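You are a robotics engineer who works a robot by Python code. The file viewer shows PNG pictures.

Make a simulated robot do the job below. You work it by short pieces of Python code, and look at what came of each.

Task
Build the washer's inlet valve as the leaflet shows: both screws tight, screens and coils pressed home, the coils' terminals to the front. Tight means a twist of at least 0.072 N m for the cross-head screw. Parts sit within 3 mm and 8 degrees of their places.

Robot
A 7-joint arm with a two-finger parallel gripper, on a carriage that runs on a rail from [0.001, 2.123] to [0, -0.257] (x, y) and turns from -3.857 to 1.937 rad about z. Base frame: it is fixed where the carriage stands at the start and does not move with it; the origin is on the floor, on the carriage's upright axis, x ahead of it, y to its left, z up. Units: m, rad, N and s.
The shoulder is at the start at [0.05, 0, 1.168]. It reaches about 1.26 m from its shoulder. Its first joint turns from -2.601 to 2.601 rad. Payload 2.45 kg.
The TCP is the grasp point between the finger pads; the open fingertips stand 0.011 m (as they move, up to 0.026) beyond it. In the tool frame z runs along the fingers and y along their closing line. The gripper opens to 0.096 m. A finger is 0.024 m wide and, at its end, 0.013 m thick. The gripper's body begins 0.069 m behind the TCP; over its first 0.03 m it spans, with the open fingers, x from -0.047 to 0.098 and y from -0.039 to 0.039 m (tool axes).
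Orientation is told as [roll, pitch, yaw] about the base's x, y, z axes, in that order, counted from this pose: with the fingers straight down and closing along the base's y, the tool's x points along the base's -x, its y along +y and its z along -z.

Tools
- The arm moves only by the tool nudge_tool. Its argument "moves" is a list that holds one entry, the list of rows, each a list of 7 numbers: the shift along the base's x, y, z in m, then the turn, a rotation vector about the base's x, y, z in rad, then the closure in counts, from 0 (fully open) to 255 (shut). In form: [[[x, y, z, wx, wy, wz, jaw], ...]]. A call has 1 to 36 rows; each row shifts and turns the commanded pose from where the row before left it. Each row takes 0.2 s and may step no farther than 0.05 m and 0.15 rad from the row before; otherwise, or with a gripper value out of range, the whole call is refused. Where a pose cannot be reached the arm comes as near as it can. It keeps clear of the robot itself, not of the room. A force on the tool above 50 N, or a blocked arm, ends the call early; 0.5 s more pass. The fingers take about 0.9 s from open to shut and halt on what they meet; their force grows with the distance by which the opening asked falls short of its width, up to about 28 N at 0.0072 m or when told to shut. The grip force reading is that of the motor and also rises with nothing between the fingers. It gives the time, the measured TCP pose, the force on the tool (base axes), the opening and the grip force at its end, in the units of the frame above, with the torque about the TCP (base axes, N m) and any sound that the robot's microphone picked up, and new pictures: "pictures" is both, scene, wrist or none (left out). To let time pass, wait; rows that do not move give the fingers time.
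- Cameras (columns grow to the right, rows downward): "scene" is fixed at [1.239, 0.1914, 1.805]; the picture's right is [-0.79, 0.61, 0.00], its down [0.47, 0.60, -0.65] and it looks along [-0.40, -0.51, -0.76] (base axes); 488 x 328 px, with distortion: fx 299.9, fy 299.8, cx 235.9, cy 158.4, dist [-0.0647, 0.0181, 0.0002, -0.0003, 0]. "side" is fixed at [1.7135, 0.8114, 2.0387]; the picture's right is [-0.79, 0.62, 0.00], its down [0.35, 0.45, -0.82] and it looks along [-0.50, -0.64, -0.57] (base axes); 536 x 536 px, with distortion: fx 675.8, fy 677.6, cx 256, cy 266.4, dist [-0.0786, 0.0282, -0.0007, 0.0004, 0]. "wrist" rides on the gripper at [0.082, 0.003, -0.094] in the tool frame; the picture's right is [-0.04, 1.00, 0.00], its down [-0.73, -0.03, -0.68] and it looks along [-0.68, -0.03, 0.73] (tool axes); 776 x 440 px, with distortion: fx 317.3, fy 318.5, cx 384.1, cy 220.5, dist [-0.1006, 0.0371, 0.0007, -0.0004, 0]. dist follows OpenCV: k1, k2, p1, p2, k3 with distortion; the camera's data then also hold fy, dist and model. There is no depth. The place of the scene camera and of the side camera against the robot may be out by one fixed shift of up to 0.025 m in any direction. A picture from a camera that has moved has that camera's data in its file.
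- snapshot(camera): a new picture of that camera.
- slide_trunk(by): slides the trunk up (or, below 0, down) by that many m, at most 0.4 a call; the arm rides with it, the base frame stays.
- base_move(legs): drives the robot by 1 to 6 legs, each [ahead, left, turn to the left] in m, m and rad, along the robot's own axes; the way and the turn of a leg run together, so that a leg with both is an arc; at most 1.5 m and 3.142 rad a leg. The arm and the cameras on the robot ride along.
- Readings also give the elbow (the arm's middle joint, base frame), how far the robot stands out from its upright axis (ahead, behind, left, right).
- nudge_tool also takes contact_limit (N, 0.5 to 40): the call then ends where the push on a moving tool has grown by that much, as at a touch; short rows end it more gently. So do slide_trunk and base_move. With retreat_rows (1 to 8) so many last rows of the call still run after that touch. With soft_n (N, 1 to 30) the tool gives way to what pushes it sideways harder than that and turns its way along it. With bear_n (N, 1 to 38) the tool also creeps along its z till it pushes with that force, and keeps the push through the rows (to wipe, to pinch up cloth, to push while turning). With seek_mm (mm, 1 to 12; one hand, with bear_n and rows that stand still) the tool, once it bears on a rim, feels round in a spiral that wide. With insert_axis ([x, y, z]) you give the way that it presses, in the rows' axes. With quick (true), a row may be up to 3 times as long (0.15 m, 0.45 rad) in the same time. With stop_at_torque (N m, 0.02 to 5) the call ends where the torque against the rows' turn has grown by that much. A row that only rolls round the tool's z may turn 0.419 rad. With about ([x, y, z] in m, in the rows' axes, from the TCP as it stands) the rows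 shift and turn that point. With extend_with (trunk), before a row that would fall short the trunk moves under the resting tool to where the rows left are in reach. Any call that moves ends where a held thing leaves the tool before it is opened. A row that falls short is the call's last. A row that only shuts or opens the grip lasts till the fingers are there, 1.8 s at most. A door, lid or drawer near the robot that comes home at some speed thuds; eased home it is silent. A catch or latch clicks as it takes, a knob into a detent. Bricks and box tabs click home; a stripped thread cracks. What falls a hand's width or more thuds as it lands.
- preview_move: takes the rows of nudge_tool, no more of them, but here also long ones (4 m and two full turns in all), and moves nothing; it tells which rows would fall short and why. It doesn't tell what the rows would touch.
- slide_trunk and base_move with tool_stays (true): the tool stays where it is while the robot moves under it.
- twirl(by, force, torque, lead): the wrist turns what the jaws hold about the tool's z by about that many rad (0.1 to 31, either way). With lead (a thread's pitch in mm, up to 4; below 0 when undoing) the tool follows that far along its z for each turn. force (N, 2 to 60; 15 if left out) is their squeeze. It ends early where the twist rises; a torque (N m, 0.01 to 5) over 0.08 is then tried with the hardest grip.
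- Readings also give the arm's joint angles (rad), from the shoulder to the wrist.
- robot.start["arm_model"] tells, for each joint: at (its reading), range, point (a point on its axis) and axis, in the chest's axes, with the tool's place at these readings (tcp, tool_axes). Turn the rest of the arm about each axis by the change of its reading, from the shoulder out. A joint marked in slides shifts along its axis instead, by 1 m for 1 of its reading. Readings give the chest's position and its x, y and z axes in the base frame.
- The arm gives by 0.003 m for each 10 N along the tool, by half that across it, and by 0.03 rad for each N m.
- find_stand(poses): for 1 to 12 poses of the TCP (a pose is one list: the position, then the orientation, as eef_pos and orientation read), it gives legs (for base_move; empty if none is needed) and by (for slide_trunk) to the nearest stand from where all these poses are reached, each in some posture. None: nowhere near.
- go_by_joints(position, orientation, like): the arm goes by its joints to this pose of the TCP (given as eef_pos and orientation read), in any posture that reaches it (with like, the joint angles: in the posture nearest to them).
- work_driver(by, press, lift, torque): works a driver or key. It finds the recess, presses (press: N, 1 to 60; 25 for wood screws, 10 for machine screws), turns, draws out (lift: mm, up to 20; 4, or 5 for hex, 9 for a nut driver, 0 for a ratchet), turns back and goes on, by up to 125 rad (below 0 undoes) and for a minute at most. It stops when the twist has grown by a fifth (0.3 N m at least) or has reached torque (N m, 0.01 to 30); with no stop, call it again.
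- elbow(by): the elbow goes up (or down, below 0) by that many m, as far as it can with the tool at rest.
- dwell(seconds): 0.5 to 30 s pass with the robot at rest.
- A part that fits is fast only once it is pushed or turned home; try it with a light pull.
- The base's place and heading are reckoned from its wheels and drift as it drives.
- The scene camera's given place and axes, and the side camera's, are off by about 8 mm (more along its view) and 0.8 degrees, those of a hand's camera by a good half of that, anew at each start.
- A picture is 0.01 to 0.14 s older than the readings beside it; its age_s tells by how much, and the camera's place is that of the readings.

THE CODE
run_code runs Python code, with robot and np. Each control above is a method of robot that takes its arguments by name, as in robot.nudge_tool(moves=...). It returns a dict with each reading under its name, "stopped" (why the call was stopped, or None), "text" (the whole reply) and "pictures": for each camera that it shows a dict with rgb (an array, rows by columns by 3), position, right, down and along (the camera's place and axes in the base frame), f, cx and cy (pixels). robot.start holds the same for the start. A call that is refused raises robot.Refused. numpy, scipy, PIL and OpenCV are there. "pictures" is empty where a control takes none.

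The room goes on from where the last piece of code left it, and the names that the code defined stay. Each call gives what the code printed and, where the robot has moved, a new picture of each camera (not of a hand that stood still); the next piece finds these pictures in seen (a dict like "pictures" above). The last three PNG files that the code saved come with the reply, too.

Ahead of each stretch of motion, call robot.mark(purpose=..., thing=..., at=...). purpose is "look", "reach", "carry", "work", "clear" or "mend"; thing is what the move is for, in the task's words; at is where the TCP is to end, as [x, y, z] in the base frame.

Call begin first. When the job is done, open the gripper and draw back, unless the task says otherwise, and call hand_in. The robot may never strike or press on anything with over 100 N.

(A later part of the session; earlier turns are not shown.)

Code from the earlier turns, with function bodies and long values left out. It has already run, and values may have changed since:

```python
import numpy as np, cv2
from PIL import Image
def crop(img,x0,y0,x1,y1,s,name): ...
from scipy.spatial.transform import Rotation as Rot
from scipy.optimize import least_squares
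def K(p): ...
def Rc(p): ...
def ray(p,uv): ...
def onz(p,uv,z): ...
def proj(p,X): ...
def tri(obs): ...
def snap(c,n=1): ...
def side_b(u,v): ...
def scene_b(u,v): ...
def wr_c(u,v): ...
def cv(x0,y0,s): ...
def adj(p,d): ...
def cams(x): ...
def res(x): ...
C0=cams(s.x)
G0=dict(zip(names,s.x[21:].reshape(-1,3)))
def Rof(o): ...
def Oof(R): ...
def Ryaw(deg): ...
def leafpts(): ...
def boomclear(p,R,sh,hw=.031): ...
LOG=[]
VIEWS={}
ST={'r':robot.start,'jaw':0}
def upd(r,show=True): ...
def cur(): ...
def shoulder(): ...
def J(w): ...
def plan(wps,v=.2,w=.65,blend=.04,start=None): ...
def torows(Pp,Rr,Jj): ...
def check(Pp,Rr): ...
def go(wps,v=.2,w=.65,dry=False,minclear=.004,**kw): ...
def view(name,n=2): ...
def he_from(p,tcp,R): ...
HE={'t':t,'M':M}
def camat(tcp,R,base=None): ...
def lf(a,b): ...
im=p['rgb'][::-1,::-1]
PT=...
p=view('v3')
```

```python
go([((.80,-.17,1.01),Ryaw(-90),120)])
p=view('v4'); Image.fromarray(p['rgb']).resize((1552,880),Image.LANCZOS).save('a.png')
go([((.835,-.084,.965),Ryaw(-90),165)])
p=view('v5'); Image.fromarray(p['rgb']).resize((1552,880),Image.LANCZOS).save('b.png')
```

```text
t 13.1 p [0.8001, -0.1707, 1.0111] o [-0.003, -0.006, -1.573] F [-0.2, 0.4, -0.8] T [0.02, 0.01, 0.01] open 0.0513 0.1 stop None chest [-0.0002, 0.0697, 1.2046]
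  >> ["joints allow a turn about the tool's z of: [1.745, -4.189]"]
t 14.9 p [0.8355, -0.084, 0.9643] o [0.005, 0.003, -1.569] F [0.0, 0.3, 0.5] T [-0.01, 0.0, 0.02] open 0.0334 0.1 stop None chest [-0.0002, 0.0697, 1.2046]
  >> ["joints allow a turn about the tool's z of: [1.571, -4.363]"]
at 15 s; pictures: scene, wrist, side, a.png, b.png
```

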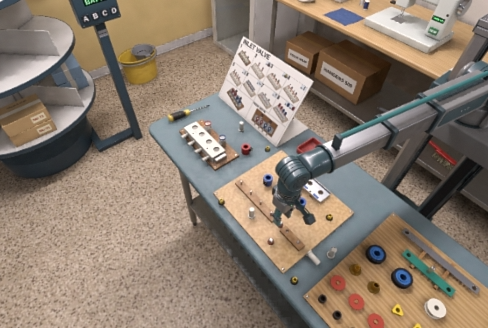

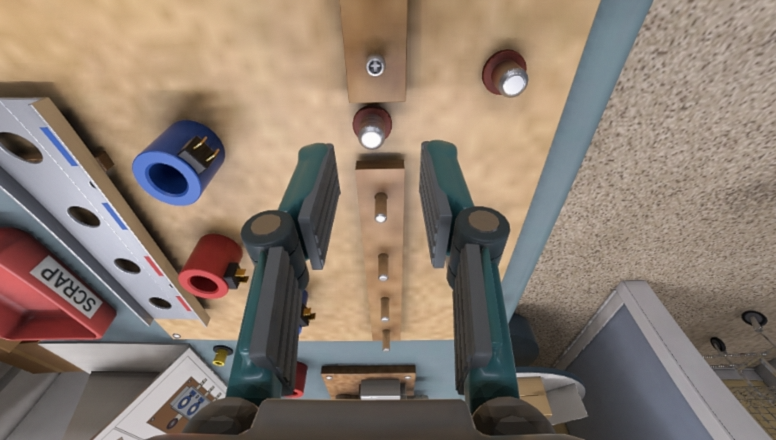

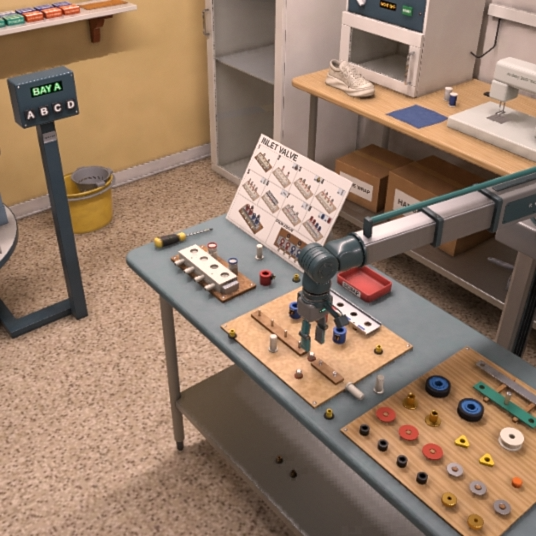

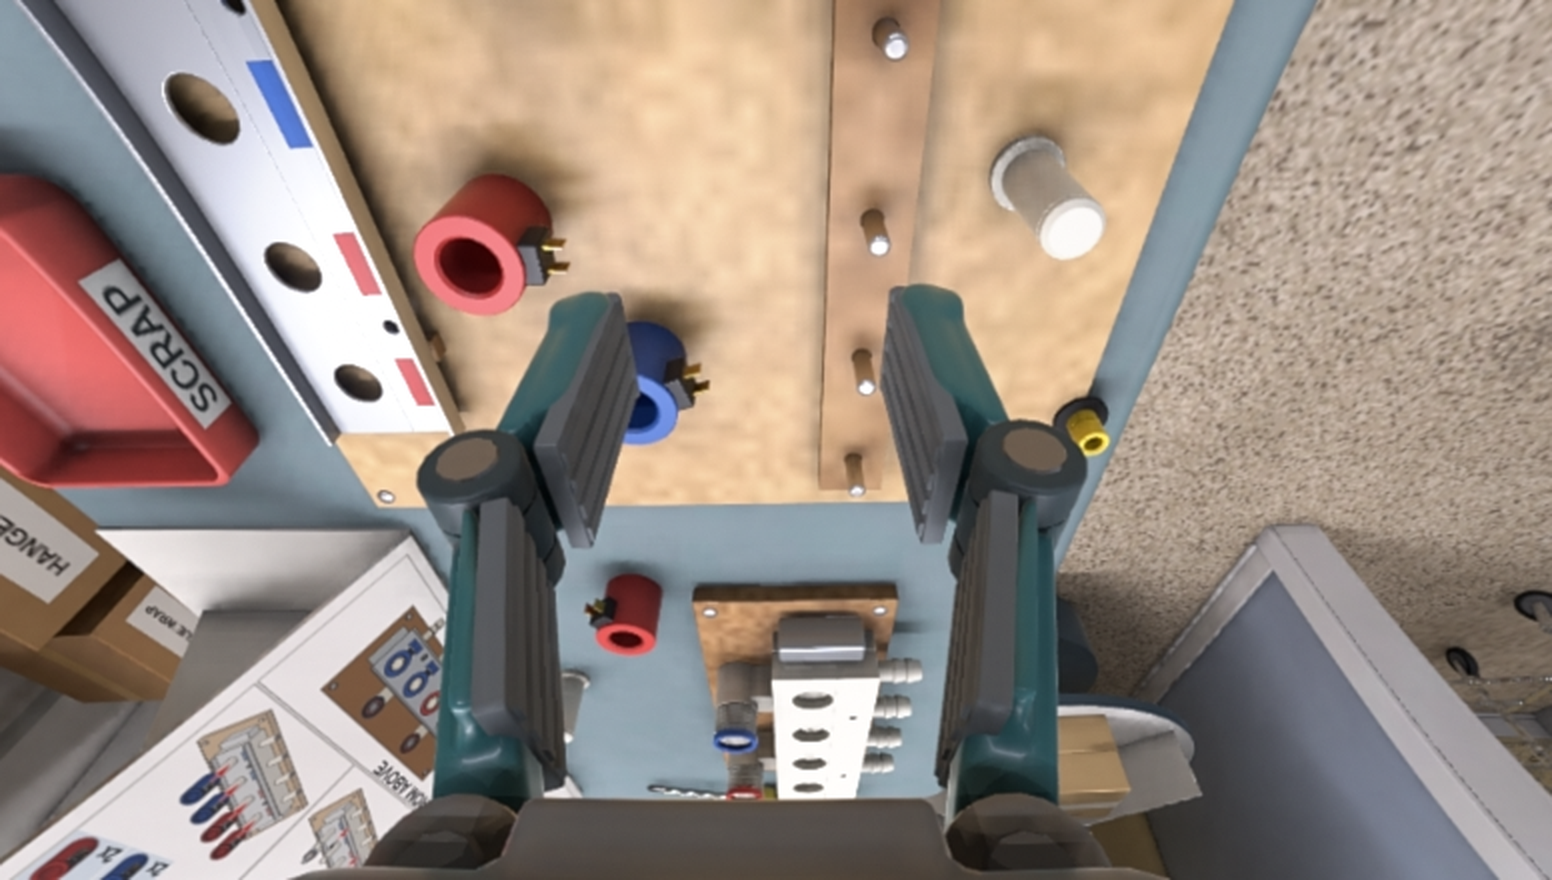

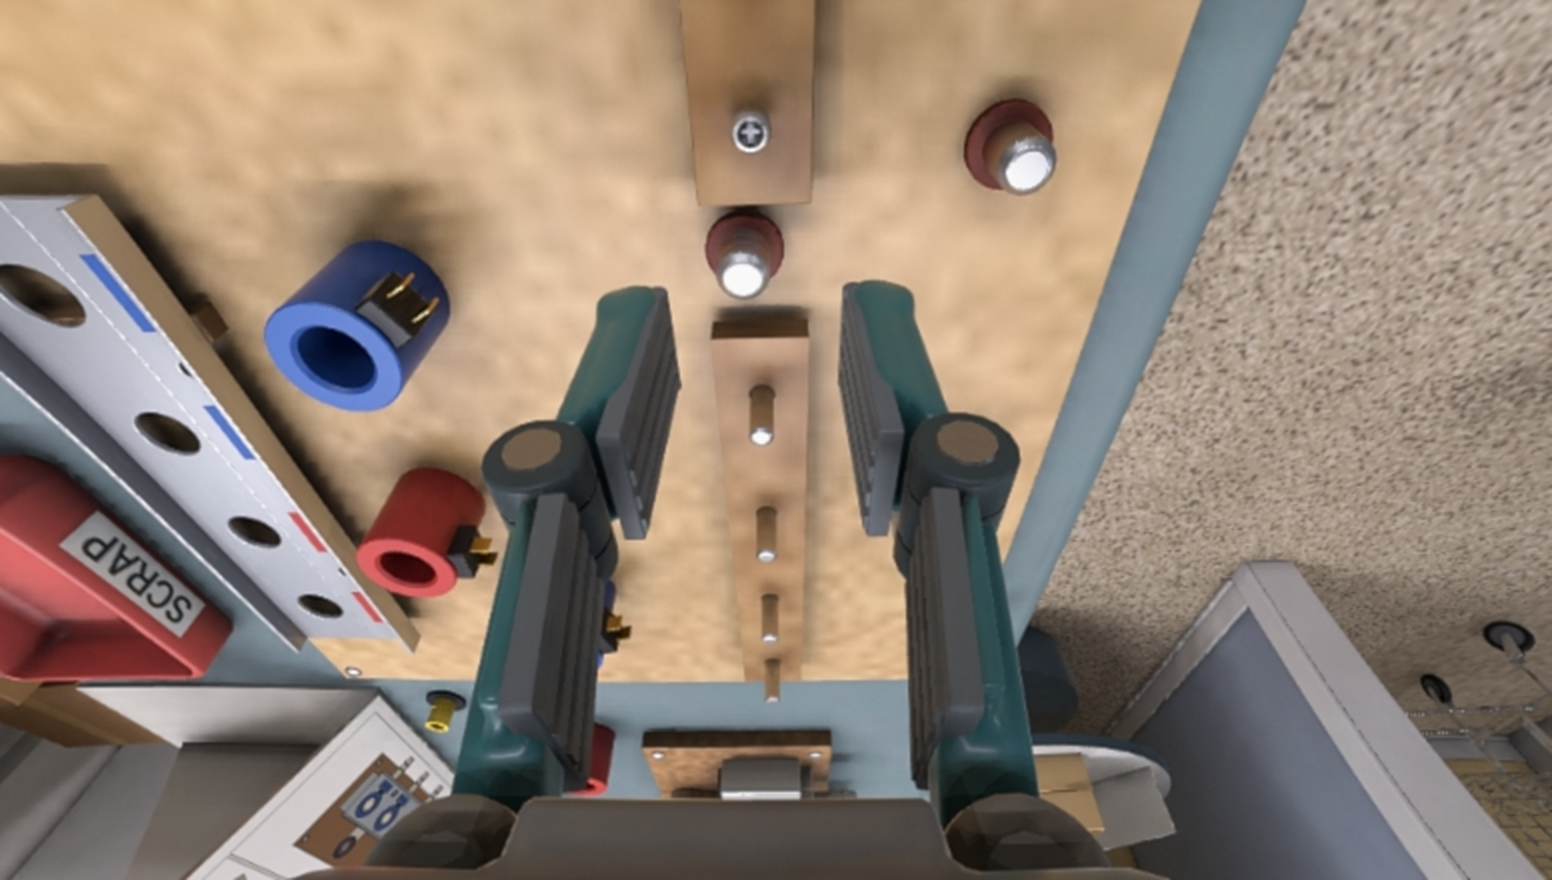

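```python
crop(VIEWS['v0']['rgb'],320,90,776,270,3,'a.png')
p=VIEWS['v5']; crop(p['rgb'],280,30,480,290,5,'b.png')
crop(VIEWS['v3']['rgb'],200,130,560,380,4,'c.png')
for l in LOG: print(l['eef_pos'],l['orientation'],l['joint angles'])
```

```text
[0.4854, -0.7745, 1.2318] [0.0, 0.0, 0.001] [1.059, 1.84, 0.211, 0.25, 0.0, -1.84, -1.059]
[0.4856, -0.705, 1.2343] [0.0, 0.0, 0.001] [1.059, 1.841, 0.211, 0.25, 0.0, -1.84, -1.059]
[0.698, -0.6207, 1.1102] [-0.006, 0.001, -1.485] [0.815, 1.698, 0.23, 0.265, -0.005, -1.702, 0.67]
[0.6602, -0.4504, 1.0786] [-0.172, -0.302, -2.59] [0.648, 1.662, 0.183, 0.216, -0.227, -1.927, 1.918]
[0.7612, -0.3991, 1.0201] [-0.003, 0.001, -1.572] [0.581, 1.609, 0.182, 0.213, -0.002, -1.609, 0.99]
[0.8001, -0.1707, 1.0111] [-0.003, -0.006, -1.573] [0.307, 1.6, 0.15, 0.178, -0.007, -1.6, 1.265]
[0.8355, -0.084, 0.9643] [0.005, 0.003, -1.569] [0.194, 1.541, 0.155, 0.185, 0.003, -1.538, 1.375]
at 15 s; pictures: a.png, b.png, c.png
```

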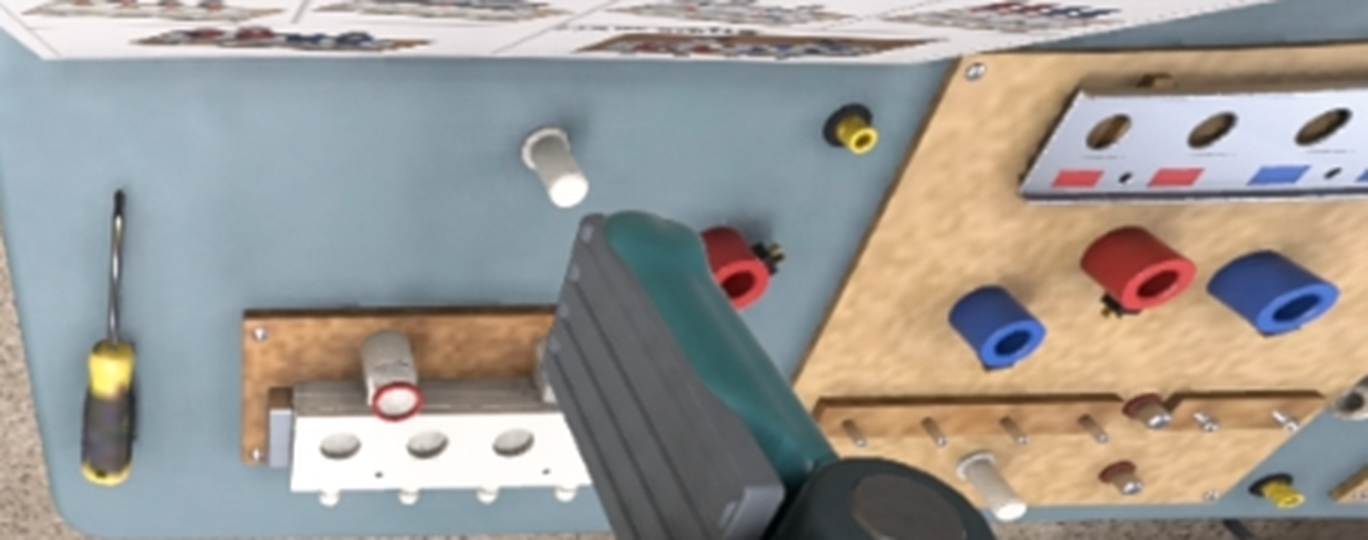

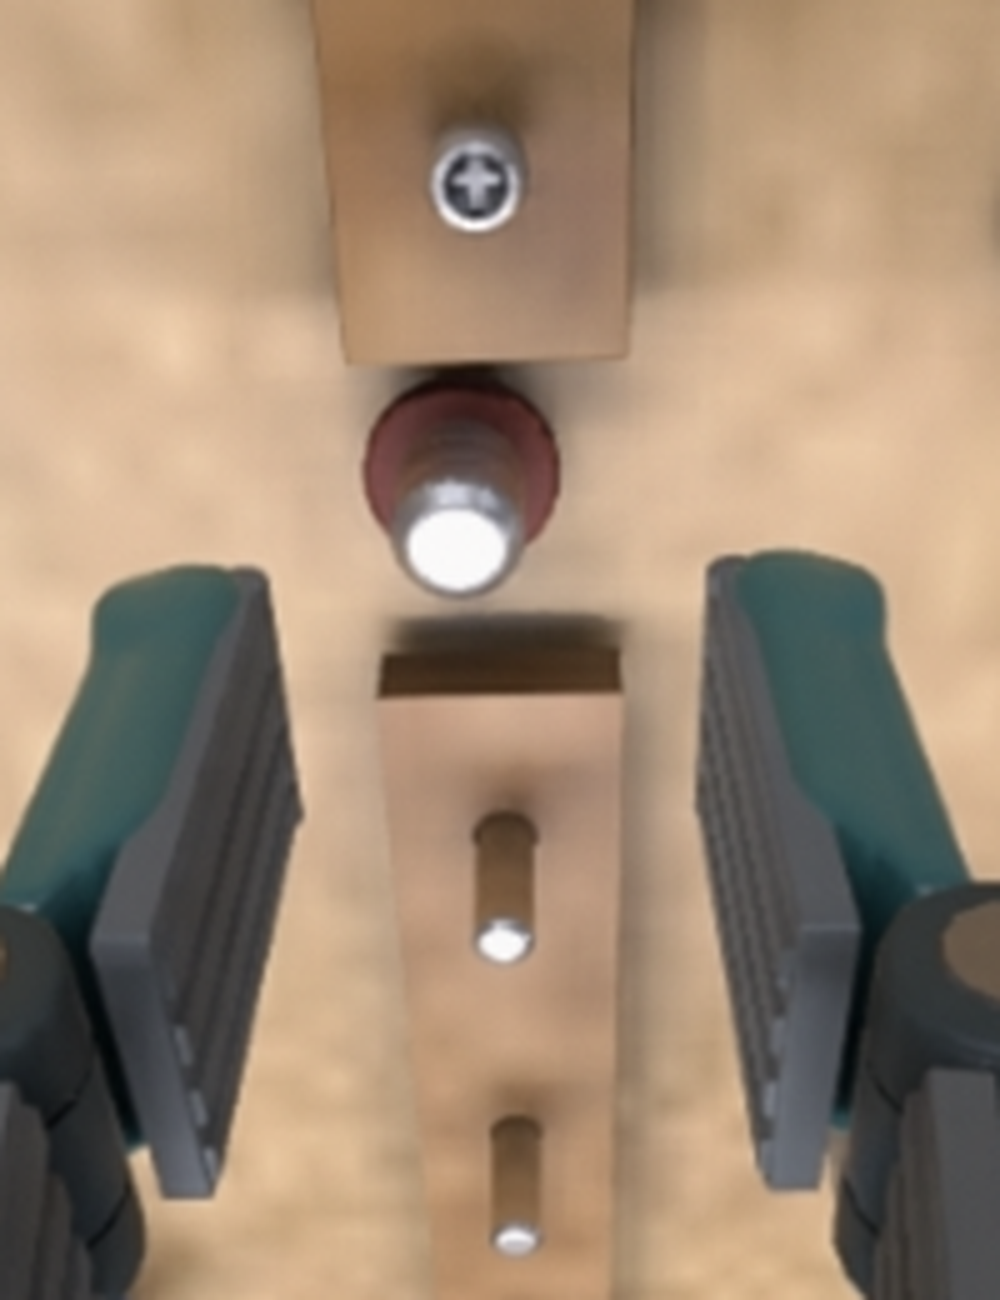

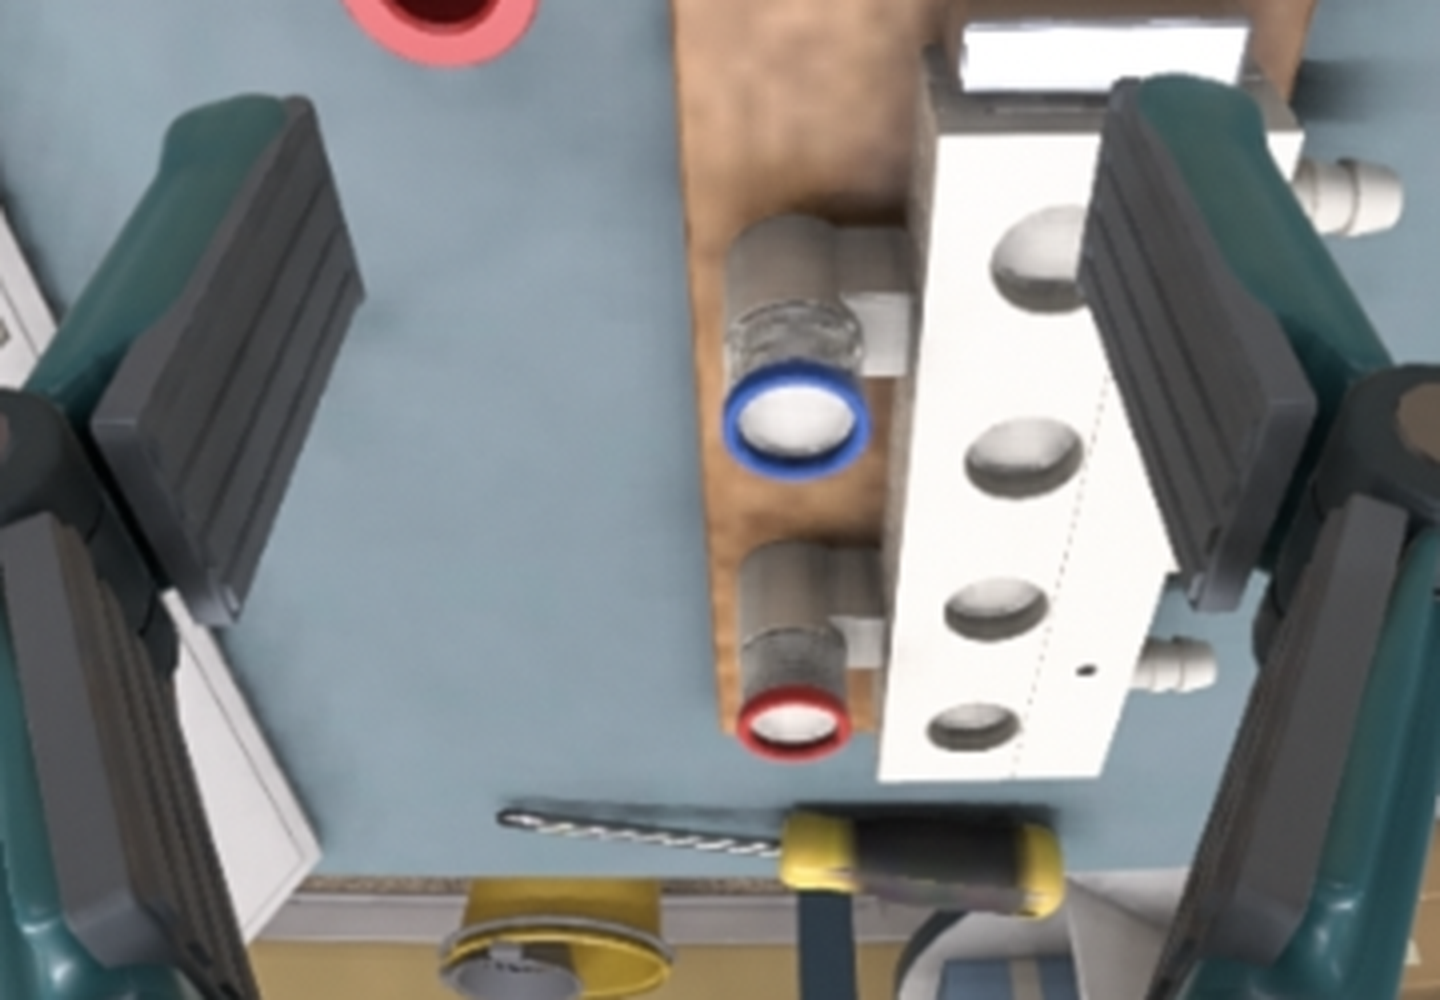

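```python
h2=cv(0,0,2); v0c=cv(320,90,3); v5c=cv(280,30,5); v3c=cv(200,130,4)
def v2c(u,v): q=cv(150,20,3)(u,v); return np.array([775-q[0],439-q[1]])
OBS={
'v0':{k:v0c(*v) for k,v in dict(hole1=(339,445),hole2=(427,444),hole3=(513,442),sh1=(379,474),sh2=(546,471),redinlet=(397,400),bsRL=(260,333),bsFL=(256,455),tubeA=(570,189),diaA=(863,139),bd1=(975,71),br1=(1109,131),br2=(1212,129),br3=(1323,126),bsh1=(1126,177),bsh2=(1333,173),redB=(1160,281),blueA=(1012,343),blueB=(1298,303),tubeB=(1012,508),bd3=(1211,495)).items()},
'v1':{k:h2(*v) for k,v in dict(hole1=(1054,152),sh1=(1139,93),redinlet=(967,82),bsRL=(884,216),leafBL=(580,366),cRL=(979,222),cFL=(1116,221),lfA=(384,260),lfB=(139,359)).items()},
'v2':{k:v2c(*v) for k,v in dict(tubeA=(368,1030),leafBL=(-18,655),lfB=(362,312)).items() if k!='leafBL'},
'v3':{**{k:v3c(*v) for k,v in dict(hole1=(973,726),hole2=(996,608),hole3=(1024,457),sh1=(1086,670),redinlet=(794,723),blueinlet=(796,421),cRL=(878,780),cFL=(1100,776),cRR=(938,133),cFR=(1303,130)).items()},**{k:h2(*v) for k,v in dict(bsRR=(760,230),bsFR=(1043,228),redA=(617,244),diaA=(357,98),leafBL=(560,688),lfA=(306,638)).items()}},
'v4':{k:h2(*v) for k,v in dict(hole4=(812,699),hole3=(810,735),hole2=(809,764),hole1=(808,787),sh2=(853,718),blueinlet=(735,740),bsRR=(709,611),bsFR=(879,609),redA=(625,638),redB=(469,265),br1=(358,383),br2=(293,267),br3=(202,107),bsh1=(391,327),bd1=(386,496),pl1=(856,490),pl2=(867,387),pl3=(879,245),pl4=(896,46),tubeB=(1074,229),cRR=(773,682),cFR=(879,680)).items()},
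'v5':{k:h2(*v) for k,v in dict(bsRR=(658,755),bsFR=(815,754),redB=(407,568),blueB=(336,358),br1=(321,606),br2=(255,532),br3=(167,433),bd1=(353,672),pl4=(761,436),pl3=(767,555),pl2=(770,636),diaA=(437,726)).items()},
}
AM=robot.start['arm_model']
def FK(q,chest):
    p=np.array(AM['tcp']); R=np.array(AM['tool_axes']).T
    for i in range(6,-1,-1):
        d=q[i]-AM['at'][i]; a=np.array(AM['axis'][i]); a=a/np.linalg.norm(a); o=np.array(AM['point'][i])
        if AM['slides'][i]: p=p+a*d
        else: M=Rot.from_rotvec(a*d).as_matrix(); p=o+M@(p-o); R=M@R
    return p+chest,R
CH=np.array([-.0002,.0697,1.2046])
CMDP={'v0':None,'v1':(.70,-.62,1.11),'v2':(.66,-.45,1.08),'v3':(.76,-.40,1.02),'v4':(.80,-.17,1.01),'v5':(.835,-.084,.965)}
for k,l in zip(['v0','v1','v2','v3','v4','v5'],LOG[1:]):
    v=VIEWS[k]; v['q']=l['joint angles']; pf,Rf=FK(v['q'],CH); t,M=he_from(v,v['tcp'],v['R'])
    print(k,'eef',v['tcp'],'fk',pf.round(4),'dR',Rot.from_matrix(Rf@v['R'].T).as_rotvec().round(4),'he',t.round(4),Rot.from_matrix(M@HE['M'].T).as_rotvec().round(4))
```

```text
v0 eef [ 0.4856 -0.705   1.2343] fk [ 0.4847 -0.7044  1.2338] dR [-0.0008 -0.0005 -0.001 ] he [ 0.0822  0.0048 -0.0928] [0.0005 0.0004 0.0009]
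v1 eef [ 0.698  -0.6207  1.1102] fk [ 0.6982 -0.6198  1.1091] dR [-0.0009  0.0003 -0.0006] he [ 0.0833  0.0041 -0.0943] [0. 0. 0.]
v2 eef [ 0.6602 -0.4504  1.0786] fk [ 0.6587 -0.4485  1.079 ] dR [-0.0011 -0.0015 -0.0005] he [ 0.082   0.002  -0.0926] [-0.0005  0.0012 -0.0021]
v3 eef [ 0.7612 -0.3991  1.0201] fk [ 0.7638 -0.3996  1.0206] dR [-0.0026 -0.0019  0.001 ] he [ 0.0833  0.0033 -0.0939] [-0.001  -0.0025 -0.0007]
v4 eef [ 0.8001 -0.1707  1.0111] fk [ 0.8002 -0.1698  1.011 ] dR [-0.0006 -0.0009  0.0008] he [ 0.0819  0.0041 -0.0927] [-0.0008  0.0011  0.0009]
v5 eef [ 0.8355 -0.084   0.9643] fk [ 0.8353 -0.0839  0.9641] dR [-0.0005  0.0015 -0.0001] he [ 0.0828  0.0038 -0.0934] [-0.0004 -0.0001 -0.0011]
at 15 s; pictures: none, as the robot has not moved
```

```python
ts=[];Ms=[]
for k,v in VIEWS.items(): t,M=he_from(v,v['tcp'],v['R']); ts.append(t); Ms.append(M)
HE0={'t':np.array([.0824,.0034,-.0936]),'M':Rot.from_matrix(Ms).mean().as_matrix()}
def prior(v):
    R2=Rc(v)@HE0['M'].T; pf,Rf=FK(v['q'],CH)
    R=Rot.from_matrix([v['R'],R2,Rf]).mean(weights=[1,.7,.5]).as_matrix()
    p2=v['position']-R@HE0['t']
    return (v['tcp']*1+p2*.8+pf*.25)/2.05,R
INTR={k:VIEWS['v1'][k] for k in ['f','fy','cx','cy','dist']}
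def mkcam(tcp,R,he=None):
    he=he or HE; q=dict(INTR); q['position']=np.array(tcp)+R@he['t']; q['right'],q['down'],q['along']=(R@he['M']).T; q['tcp']=np.array(tcp); q['R']=R; return q
def hed(d): return {'t':HE0['t']+d[:3],'M':Rot.from_rotvec(d[3:6]).as_matrix()@HE0['M']}
vn=list(OBS); pn=sorted({n for o in OBS.values() for n in o if sum(n in oo for oo in OBS.values())>1})
PR={k:prior(VIEWS[k]) for k in vn}
X0=np.array([tri([(mkcam(*PR[k],HE0),OBS[k][n]) for k in vn if n in OBS[k]])[0] for n in pn])
def unpack(x):
    he=hed(x[:6]); C={}
    for i,k in enumerate(vn):
        d=x[6+6*i:12+6*i]; C[k]=mkcam(PR[k][0]+d[:3],Rot.from_rotvec(d[3:]).as_matrix()@PR[k][1],he)
    return he,C,dict(zip(pn,x[6+6*len(vn):].reshape(-1,3)))
def res(x):
    he,C,G=unpack(x); r=[]
    for k in vn:
        ns=[n for n in OBS[k] if n in G]; r+=list(((proj(C[k],[G[n] for n in ns])-np.array([OBS[k][n] for n in ns]))/.4).ravel())
    r+=list(x[:3]/.003)+list(x[3:6]/.006)
    r+=list((x[6:6+6*len(vn)].reshape(-1,6)/np.array([.0004]*3+[.0008]*3)).ravel())
    for grp in [['hole1','hole2','hole3','sh1','sh2','cRL','cFL','cRR','cFR'],['bsRL','bsRR','bsFR'],['redinlet','blueinlet'],['br1','br2','br3','bsh1'],['pl2','pl3','pl4'],['redB','blueB']]:
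        z=np.array([G[n][2] for n in grp]); r+=list((z-z.mean())/.0002)
    return np.array(r)
s=least_squares(res,np.r_[np.zeros(6+6*len(vn)),X0.ravel()],x_scale=.001,loss='soft_l1',f_scale=2)
he,C,G=unpack(s.x); cov=np.linalg.inv(s.jac.T@s.jac)
print(s.cost,'he',s.x[:6].round(4),np.sqrt(np.diag(cov))[:6].round(4)); print(s.x[6:6+6*len(vn)].reshape(-1,6).round(4))
for n in pn: print(n,G[n].round(4),[(k,np.round(proj(C[k],G[n])[0]-OBS[k][n],1).tolist()) for k in vn if n in OBS[k] and np.abs(proj(C[k],G[n])[0]-OBS[k][n]).max()>.7])
# finger pad corners in the tool frame
def toolcam(he): return mkcam(np.zeros(3),np.eye(3),he)
def ony(p,uv,y):
    o,d=ray(p,uv); return o+d*(y-o[1])/d[1]
for nm,f,w,pairs in [('v5',v5c,.0334,[((268,572),(708,560)),((302,820),(695,812)),((150,932),(802,925)),((213,1197),(770,1190))]),('v3',v3c,.0739,[((312,98),(1113,82)),((366,296),(1077,285)),((135,422),(1265,402)),((240,620),(1195,608))])]:
    for a,b in pairs:
        tc=toolcam(he); oa,da=ray(tc,f(*a)); ob,db=ray(tc,f(*b))
        A=np.c_[da,-db]; sol=np.linalg.lstsq(A,np.array([0,-w,0]),rcond=None)[0]
        print(nm,(oa+da*sol[0]).round(4),(ob+db*sol[1]).round(4))
```

```text
271.11155516542226 he [-0.0119  0.0016  0.0064  0.0037  0.0046 -0.0119] [0.0008 0.0009 0.0032 0.0013 0.0015 0.0012]
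[[-0.0001 -0.0001 -0.0004 -0.0002  0.0006 -0.0012]
 [ 0.0002  0.0002  0.      0.0002  0.      0.    ]
 [-0.0002  0.0001  0.0002 -0.0002  0.0001 -0.0003]
 [-0.     -0.0005  0.     -0.0003 -0.0002  0.0003]
 [-0.0001  0.0001 -0.     -0.0001  0.0001  0.0003]
 [ 0.0002  0.0001  0.0001 -0.0001 -0.      0.001 ]]
bd1 [ 0.6053 -0.3236  0.8913] []
blueB [ 0.7285 -0.0988  0.9236] [('v0', [-0.4, 0.7])]
blueinlet [ 0.7718 -0.4964  0.941 ] []
br1 [ 0.6334 -0.2457  0.9006] []
br2 [ 0.6334 -0.1941  0.9006] []
br3 [ 0.6336 -0.1418  0.9006] []
bsFR [ 0.8599 -0.4238  0.8946] []
bsRL [ 0.7594 -0.6727  0.8946] []
bsRR [ 0.7598 -0.4234  0.8946] []
bsh1 [ 0.6592 -0.2202  0.9007] []
cFL [ 0.8579 -0.6528  0.9273] []
cFR [ 0.8574 -0.4436  0.9274] []
cRL [ 0.7957 -0.6585  0.9272] [('v3', [-0.2, 2.4])]
cRR [ 0.796  -0.4435  0.9274] [('v4', [-0.7, -0.8])]
diaA [ 0.6369 -0.3723  0.8999] []
hole1 [ 0.8194 -0.6259  0.9272] []
hole2 [ 0.8196 -0.574   0.9273] []
hole3 [ 0.8196 -0.5222  0.9273] []
leafBL [ 0.5943 -0.7782  0.8887] []
lfA [ 0.4914 -0.7144  0.8851] [('v1', [-0.9, -0.1]), ('v3', [45.2, 0.0])]
lfB [ 0.5075 -0.6659  1.0464] []
pl2 [ 0.8353 -0.2393  0.9193] []
pl3 [ 0.8354 -0.1857  0.9194] []
pl4 [ 0.8354 -0.132   0.9194] []
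redA [ 0.7138 -0.4178  0.9146] []
redB [ 0.7107 -0.1856  0.9237] []
redinlet [ 0.7718 -0.5999  0.941 ] []
sh1 [ 0.8455 -0.6002  0.9274] []
sh2 [ 0.846  -0.4966  0.9273] []
tubeA [ 0.6478 -0.5288  0.9292] []
tubeB [ 0.886  -0.1739  0.9346] []
v5 [ 0.0115 -0.0164  0.0205] [0.0116 0.017  0.0206]
v5 [-0.0116 -0.0164  0.0197] [-0.0116  0.017   0.0197]
v5 [ 0.017  -0.0159 -0.0267] [ 0.0168  0.0175 -0.0269]
v5 [-0.0038 -0.0159 -0.0272] [-0.0039  0.0175 -0.0272]
v3 [ 0.0113 -0.0366  0.0148] [0.011  0.0373 0.0146]
v3 [-0.0121 -0.0365  0.0143] [-0.0124  0.0374  0.0141]
v3 [ 0.0133 -0.0367 -0.0294] [ 0.0133  0.0372 -0.0294]
v3 [-0.0088 -0.0363 -0.0292] [-0.0089  0.0376 -0.0292]
at 15 s; pictures: none, as the robot has not moved
```

```python
from scipy.ndimage import map_coordinates, gaussian_filter
for o in OBS.values(): o.pop('lfA',None); o.pop('cRL',None)
def circ(c,r,th,axis=None):
    c=np.array(c,float)
    if axis is None: a,b=np.array([1.,0,0]),np.array([0,1.,0])
    else:
        n=np.array(axis,float); n/=np.linalg.norm(n); a=np.array([1.,0,0]) if abs(n[0])<.9 else np.array([0,0,1.]); a=a-n*(a@n); a/=np.linalg.norm(a); b=np.cross(n,a)
    return c+r*(np.cos(th)[:,None]*a+np.sin(th)[:,None]*b)
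def fimg(rgb): return gaussian_filter(rgb.astype(float),(.5,.5,0))
def edges(cam,F,c,r,arc=None,search=2.5,axis=None,n=48,mins=6,mask=None):
    """arc: (centre_deg, half_deg) list, relative to the direction toward the camera"""
    th=np.linspace(0,2*np.pi,n,endpoint=False)
    if arc is not None:
        X=circ(c,1,th,axis)-c; d=cam['position']-np.array(c); t0=th[np.argmax(X@d)]; keep=np.zeros(n,bool)
        for a,h in arc: keep|=np.abs((np.degrees(th-t0)-a+180)%360-180)<=h
        th=th[keep]
    uv=proj(cam,circ(c,r,th,axis)); tg=proj(cam,circ(c,r,th+.01,axis))-uv; tg/=np.linalg.norm(tg,axis=1)[:,None]; nr=np.c_[tg[:,1],-tg[:,0]]
    ss=np.arange(-search-.5,search+.51,.25); Q=uv[:,None]+nr[:,None]*ss[None,:,None]
    pr=np.stack([map_coordinates(F[...,k],[Q[...,1],Q[...,0]],order=3,mode='nearest',prefilter=False) for k in range(3)],-1)
    g=np.linalg.norm(pr[:,4:]-pr[:,:-4],axis=-1); sg=ss[2:-2]
    out=[]
    for i in range(len(th)):
        j=np.argmax(g[i]*np.exp(-.5*(sg/(search*1.2))**2))
        while 0<j<len(sg)-1 and (g[i,j+1]>g[i,j] or g[i,j-1]>g[i,j]): j+=1 if g[i,j+1]>g[i,j] else -1
        if j<=0 or j>=len(sg)-1 or g[i,j]<mins: continue
        if not(2<uv[i,0]<F.shape[1]-3 and 2<uv[i,1]<F.shape[0]-3): continue
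        if mask is not None and mask[int(uv[i,1]),int(uv[i,0])]: continue
        a,b,cc=g[i,j-1:j+2]; off=sg[j]+.25*.5*(a-cc)/(a-2*b+cc-1e-9)
        out.append([th[i],*(uv[i]+nr[i]*off),*nr[i]])
    return np.array(out).reshape(-1,5)
def eres(cam,E,c,r,axis=None): return ((proj(cam,circ(c,r,E[:,0],axis))-E[:,1:3])*E[:,3:5]).sum(1) if len(E) else np.zeros(0)
def fitcirc(views,c,r,free='xyr',arc=None,search=(3,2,1.5),axis=None,verbose=True):
    x=np.r_[c,r].astype(float); idx=['xyzr'.index(k) for k in free]
    for sr in search:
        Es=[edges(v,v['F'],x[:3],x[3],arc,sr,axis,mask=v.get('mask')) for v in views]
        def f(y):
            xx=x.copy(); xx[idx]=y; return np.concatenate([eres(v,E,xx[:3],xx[3],axis) for v,E in zip(views,Es)])
        s=least_squares(f,x[idx],x_scale=.001,loss='cauchy',f_scale=.3); x[idx]=s.x
    if verbose: print('  circle',x[:3].round(4),'d=%.2fmm'%(x[3]*2000),'n',len(s.fun),'med %.2f'%np.median(np.abs(s.fun)))
    return x[:3],x[3]
def overlay(v,circs=(),pts=(),box=None,s=5,name='a.png',lines=(),pad=25):
    if box is None:
        al=np.vstack([proj(v,circ(c[0],c[1],np.linspace(0,6.3,9),c[2] if len(c)>2 else None)) for c in circs]+([proj(v,pts)] if len(pts) else []))
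        box=[int(max(0,al[:,0].min()-pad)),int(max(0,al[:,1].min()-pad)),int(min(v['rgb'].shape[1],al[:,0].max()+pad)),int(min(v['rgb'].shape[0],al[:,1].max()+pad))]
    x0,y0,x1,y1=box; im=np.array(Image.fromarray(v['rgb'][y0:y1,x0:x1]).resize(((x1-x0)*s,(y1-y0)*s),Image.LANCZOS))
    T=lambda uv:np.round((uv-[x0,y0]+.5)*s-.5).astype(np.int32)
    for c in circs:
        for q in T(proj(v,circ(c[0],c[1],np.linspace(0,2*np.pi,40,endpoint=False),c[2] if len(c)>2 else None))): cv2.circle(im,tuple(map(int,q)),1,(0,255,0),-1)
    for q in (T(proj(v,pts)) if len(pts) else []): cv2.drawMarker(im,tuple(map(int,q)),(255,0,255),cv2.MARKER_CROSS,9,1)
    for ln in lines: cv2.polylines(im,[T(proj(v,np.linspace(ln[0],ln[1],8)))],False,(0,255,255),1)
    if name: Image.fromarray(im).save(name); print(name,'box',box,'s',s)
    return im
pn=[n for n in pn if n not in('lfA','cRL')]
X0=np.array([G[n] for n in pn])
FING=[(v5c,.0334,((268,572),(708,560)),((302,820),(695,812))),(v3c,.0739,((312,98),(1113,82)),((366,296),(1077,285))),(h2,.096,((485,335),(1030,325)),((521,433),(1001,421)))]
def fing(he):
    tc=toolcam(he); out=[]
    for f,w,*prs in FING:
        o=[]
        for a,b in prs:
            oa,da=ray(tc,f(*a)); ob,db=ray(tc,f(*b)); sol=np.linalg.lstsq(np.c_[da,-db],np.array([0,-w,0]),rcond=None)[0]; o.append((oa+da*sol[0]+ob+db*sol[1])/2)
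        out.append(o)
    return np.array(out)
def res2(x):
    he,C,G=unpack(x); r=[]
    for k in vn:
        ns=[n for n in OBS[k] if n in G]; r+=list(((proj(C[k],[G[n] for n in ns])-np.array([OBS[k][n] for n in ns]))/.3).ravel())
    r+=list(x[:3]/.008)+list(x[3:6]/.008)+list((x[6:6+6*len(vn)].reshape(-1,6)/np.array([.0004]*3+[.0008]*3)).ravel())
    for grp in [['hole1','hole2','hole3','sh1','sh2','cFL','cRR','cFR'],['bsRL','bsRR','bsFR'],['redinlet','blueinlet'],['br1','br2','br3','bsh1'],['pl2','pl3','pl4'],['redB','blueB']]:
        z=np.array([G[n][2] for n in grp]); r+=list((z-z.mean())/.0002)
    f=fing(he); m=f.mean(1); r+=list(m[:,0]/.0006)+list(m[:,1]/.0002)+[(m[2,2]-.0105)/.0007]
    return np.array(r)
s=least_squares(res2,np.r_[s.x[:6+6*len(vn)],X0.ravel()],x_scale=.001,loss='soft_l1',f_scale=2)
HE,C,G=unpack(s.x); cov=np.linalg.inv(s.jac.T@s.jac)
print(s.cost,'he',s.x[:6].round(4),np.sqrt(np.diag(cov))[:6].round(4)); print(fing(HE).round(4).tolist())
for k in vn: C[k]['rgb']=VIEWS[k]['rgb']; C[k]['F']=fimg(VIEWS[k]['rgb'])
print({n:G[n].round(4).tolist() for n in pn})
zb=G['bd1'][2]-.001
v=C['v5']
for nm,uvb,uvt in [('scr1',(744,247),(742,277)),('scr2',(1009,147),(1024,170))]:
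    b=onz(v,h2(*uvb),zb+.002); print(nm,b.round(4))
    cb,rb=fitcirc([v],b,.0095,arc=[(0,110)])
    o,d=ray(v,h2(*uvt)); t=((cb-o)[:2]@d[:2])/(d[:2]@d[:2]); print('top',(o+d*t).round(4))
    G[nm]=cb; G[nm+'t']=o+d*t
overlay(v,[(G['scr1'],rb),(G['scr1t'],.004),(G['scr2'],rb),(G['scr2t'],.004)],s=6)
```

```text
45.948838816011985 he [-0.0114  0.0011  0.0101  0.0029  0.004  -0.012 ] [0.0003 0.0002 0.0007 0.001  0.0012 0.001 ]
[[[0.012, -0.0, 0.0242], [-0.0112, -0.0001, 0.0234]], [[0.0116, 0.0, 0.0184], [-0.0118, 0.0, 0.0179]], [[0.0115, 0.0002, 0.0102], [-0.0114, 0.0001, 0.0105]]]
{'bd1': [0.605, -0.3232, 0.8877], 'blueB': [0.7283, -0.0983, 0.9201], 'blueinlet': [0.7714, -0.4961, 0.9374], 'br1': [0.6332, -0.2452, 0.897], 'br2': [0.6331, -0.1936, 0.897], 'br3': [0.6333, -0.1413, 0.8971], 'bsFR': [0.8596, -0.4235, 0.8912], 'bsRL': [0.7591, -0.6725, 0.8912], 'bsRR': [0.7594, -0.423, 0.8911], 'bsh1': [0.6589, -0.2197, 0.8972], 'cFL': [0.8575, -0.6526, 0.924], 'cFR': [0.857, -0.4431, 0.9241], 'cRR': [0.7955, -0.4429, 0.9241], 'diaA': [0.6366, -0.3718, 0.8963], 'hole1': [0.819, -0.6258, 0.9238], 'hole2': [0.8192, -0.5737, 0.924], 'hole3': [0.8192, -0.5218, 0.9239], 'leafBL': [0.594, -0.778, 0.8853], 'lfB': [0.5076, -0.6655, 1.043], 'pl2': [0.835, -0.239, 0.9157], 'pl3': [0.835, -0.1852, 0.9159], 'pl4': [0.835, -0.1315, 0.9159], 'redA': [0.7135, -0.4173, 0.9112], 'redB': [0.7104, -0.185, 0.9203], 'redinlet': [0.7714, -0.5998, 0.9375], 'sh1': [0.8451, -0.6001, 0.924], 'sh2': [0.8457, -0.4964, 0.924], 'tubeA': [0.6472, -0.5286, 0.9258], 'tubeB': [0.8856, -0.1735, 0.9311]}
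scr1 [ 0.8316 -0.088   0.8887]
  circle [ 0.8317 -0.0882  0.8887] d=21.30mm n 25 med 0.12
top [ 0.8315 -0.0882  0.9052]
scr2 [ 0.8978 -0.0626  0.8887]
  circle [ 0.897  -0.062   0.8887] d=21.26mm n 29 med 0.11
top [ 0.8964 -0.0626  0.9049]
a.png box [327, 23, 549, 170] s 6
at 15 s; pictures: a.png
```

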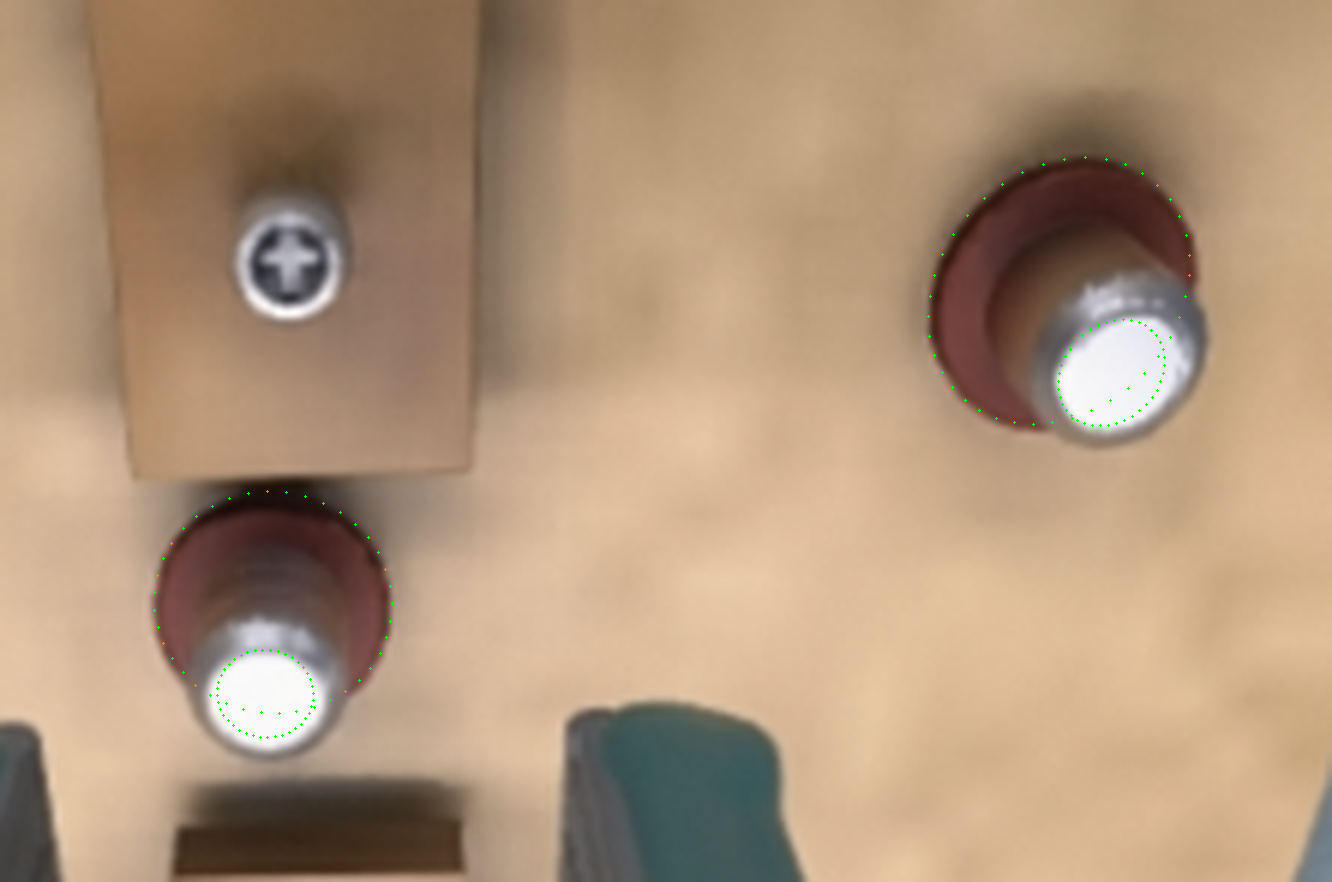

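```python
CI={}
for n,vs in [('hole1',['v1','v3','v0']),('hole2',['v3','v0','v4']),('hole3',['v3','v0','v4'])]:
    print(n); CI[n]=fitcirc([C[k] for k in vs],G[n],.0105,free='xyzr',search=(2,1.5))
for n,vs in [('redinlet',['v1','v3']),('blueinlet',['v3','v4'])]:
    print(n); CI[n]=fitcirc([C[k] for k in vs],G[n],.0125,free='xyr',arc=[(180,100)],search=(1.5,1))
a=overlay(C['v1'],[CI['hole1'],CI['redinlet'],(CI['redinlet'][0],.0105)],s=8,name='a.png',pad=14)
a=overlay(C['v3'],[CI['hole2'],CI['hole3'],CI['redinlet'],CI['blueinlet'],(CI['blueinlet'][0],.0105)],s=9,name='b.png',pad=14)
v=C['v5']
for uv in [(380,697),(621,692)]:
    print('rack top',[onz(v,v5c(*uv),z).round(4) for z in (.893,.8945)])
for uv in [(383,657),(619,651)]: print('rack bot',onz(v,v5c(*uv),.8867).round(4))
for uv in [(347,362),(628,356)]: print('screw rack top',onz(v,v5c(*uv),.8935).round(4))
print(tri([(C['v5'],v5c(505,832)),(C['v4'],h2(889,31))]),tri([(C['v5'],v5c(515,1133)),(C['v4'],h2(873,219))]))
```

```text
hole1
  circle [ 0.8189 -0.626   0.924 ] d=24.70mm n 144 med 0.12
hole2
  circle [ 0.8193 -0.574   0.924 ] d=24.39mm n 144 med 0.15
hole3
  circle [ 0.8193 -0.5222  0.9239] d=24.57mm n 140 med 0.17
redinlet
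  circle [ 0.7715 -0.6003  0.9375] d=23.96mm n 27 med 0.04
blueinlet
  circle [ 0.7705 -0.4966  0.9374] d=25.76mm n 44 med 0.32
a.png box [453, 9, 554, 104] s 8
b.png box [366, 208, 484, 330] s 9
rack top [array([ 0.821 , -0.1139,  0.893 ]), array([ 0.8212, -0.113 ,  0.8945])]
rack top [array([ 0.8489, -0.114 ,  0.893 ]), array([ 0.8488, -0.113 ,  0.8945])]
rack bot [ 0.8211 -0.1125  0.8867]
rack bot [ 0.849  -0.1124  0.8867]
screw rack top [ 0.821  -0.074   0.8935]
screw rack top [ 0.849  -0.0742  0.8935]
(array([ 0.83545425, -0.13102292,  0.89718691]), [array([0.8, 0.3]), array([-0.9, -0.3])]) (array([ 0.8349351 , -0.18466187,  0.89791999]), [array([0.3, 0.1]), array([-0.4, -0.1])])
at 15 s; pictures: a.png, b.png
```

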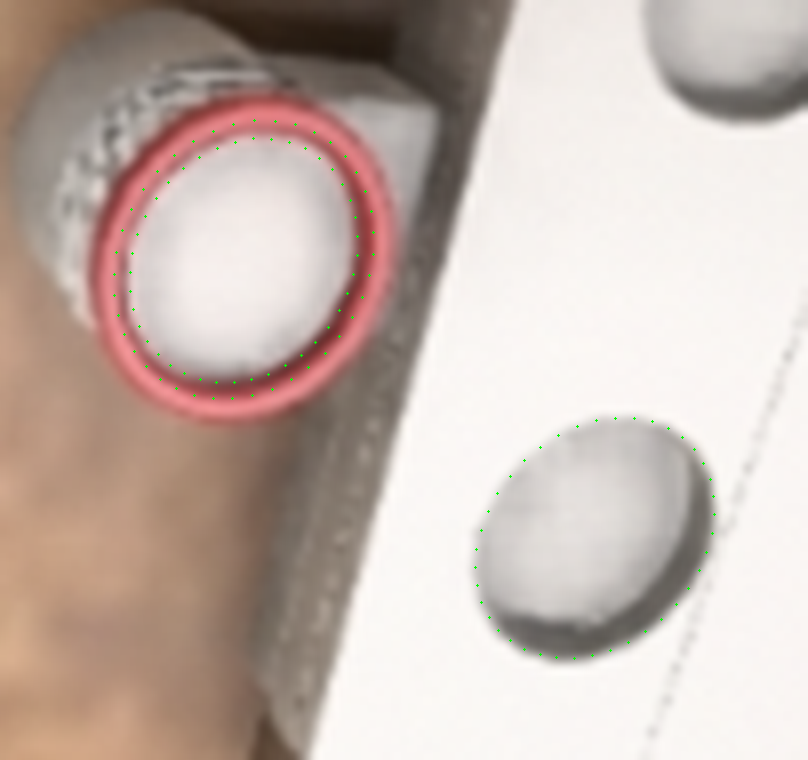

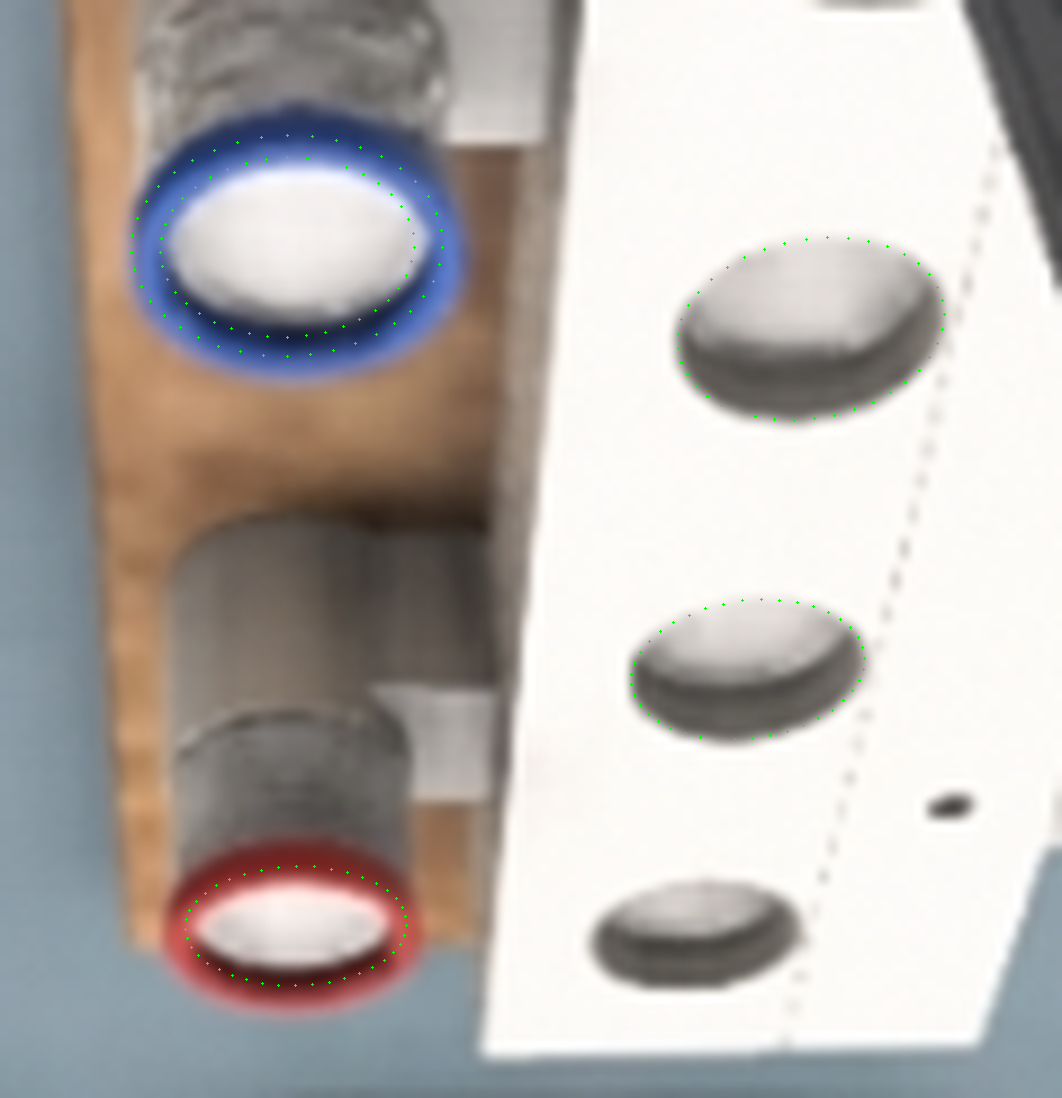

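```python
TIP=.025
for n,vs in [('redinlet',['v1','v3']),('blueinlet',['v3'])]:
    CI[n]=fitcirc([C[k] for k in vs],G[n]+[0,0,.0015],.0146,free='xyzr' if len(vs)>1 else 'xy',arc=[(180,80)],search=(1.5,1))
def look(name,n=2):
    v=view(name,n); v['q']=ST['r']['joint angles']; c=mkcam(*prior(v)); c['rgb']=v['rgb']; c['F']=fimg(v['rgb']); c['open']=v['open']; C[name]=c; ST['cam']=c; return c
def gov(cam,wps,**kw):
    """move with way points given in the frame in which cam is localised"""
    p,R=cur(); d=p-cam['tcp']
    return go([((np.array(w[0])+d) if w[0] is not None else None,*w[1:]) for w in wps],**kw)
def grip(jaw,n=1):
    r=robot.nudge_tool(moves=[[[0,0,0,0,0,0,jaw]]*n]); ST['jaw']=jaw; return upd(r)
RW=Ryaw(-90)
gov(C['v5'],[((.8316,-.0882,.945),RW,None,.08),((.8316,-.0882,.894+TIP),RW,None,.05)])
c=look('g1a')
overlay(c,[(G['scr1'],.0106),(G['scr1t'],.004)],s=6,name='a.png',pad=60)
cb,rb=fitcirc([c],G['scr1t'],.0045,free='xyr'); print(c['R'].T@(cb-c['tcp']))
```

```text
circle [ 0.7714 -0.5995  0.9384] d=28.46mm n 39 med 0.17
  circle [ 0.7717 -0.4956  0.9389] d=29.20mm n 15 med 0.21
t 16.6 p [0.8314, -0.0877, 0.9181] o [0.006, 0.003, -1.571] F [-0.1, 0.0, -1.2] T [0.01, 0.02, 0.0] open 0.0334 0.1 stop None chest [-0.0002, 0.0697, 1.2046]
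  >> ["joints allow a turn about the tool's z of: [1.571, -4.363]"]
a.png box [292, 79, 463, 254] s 6
  circle [ 0.8324 -0.0886  0.9052] d=9.24mm n 45 med 0.24
[-0.00073203  0.000621    0.01317833]
at 17 s; pictures: scene, wrist, side, a.png
```

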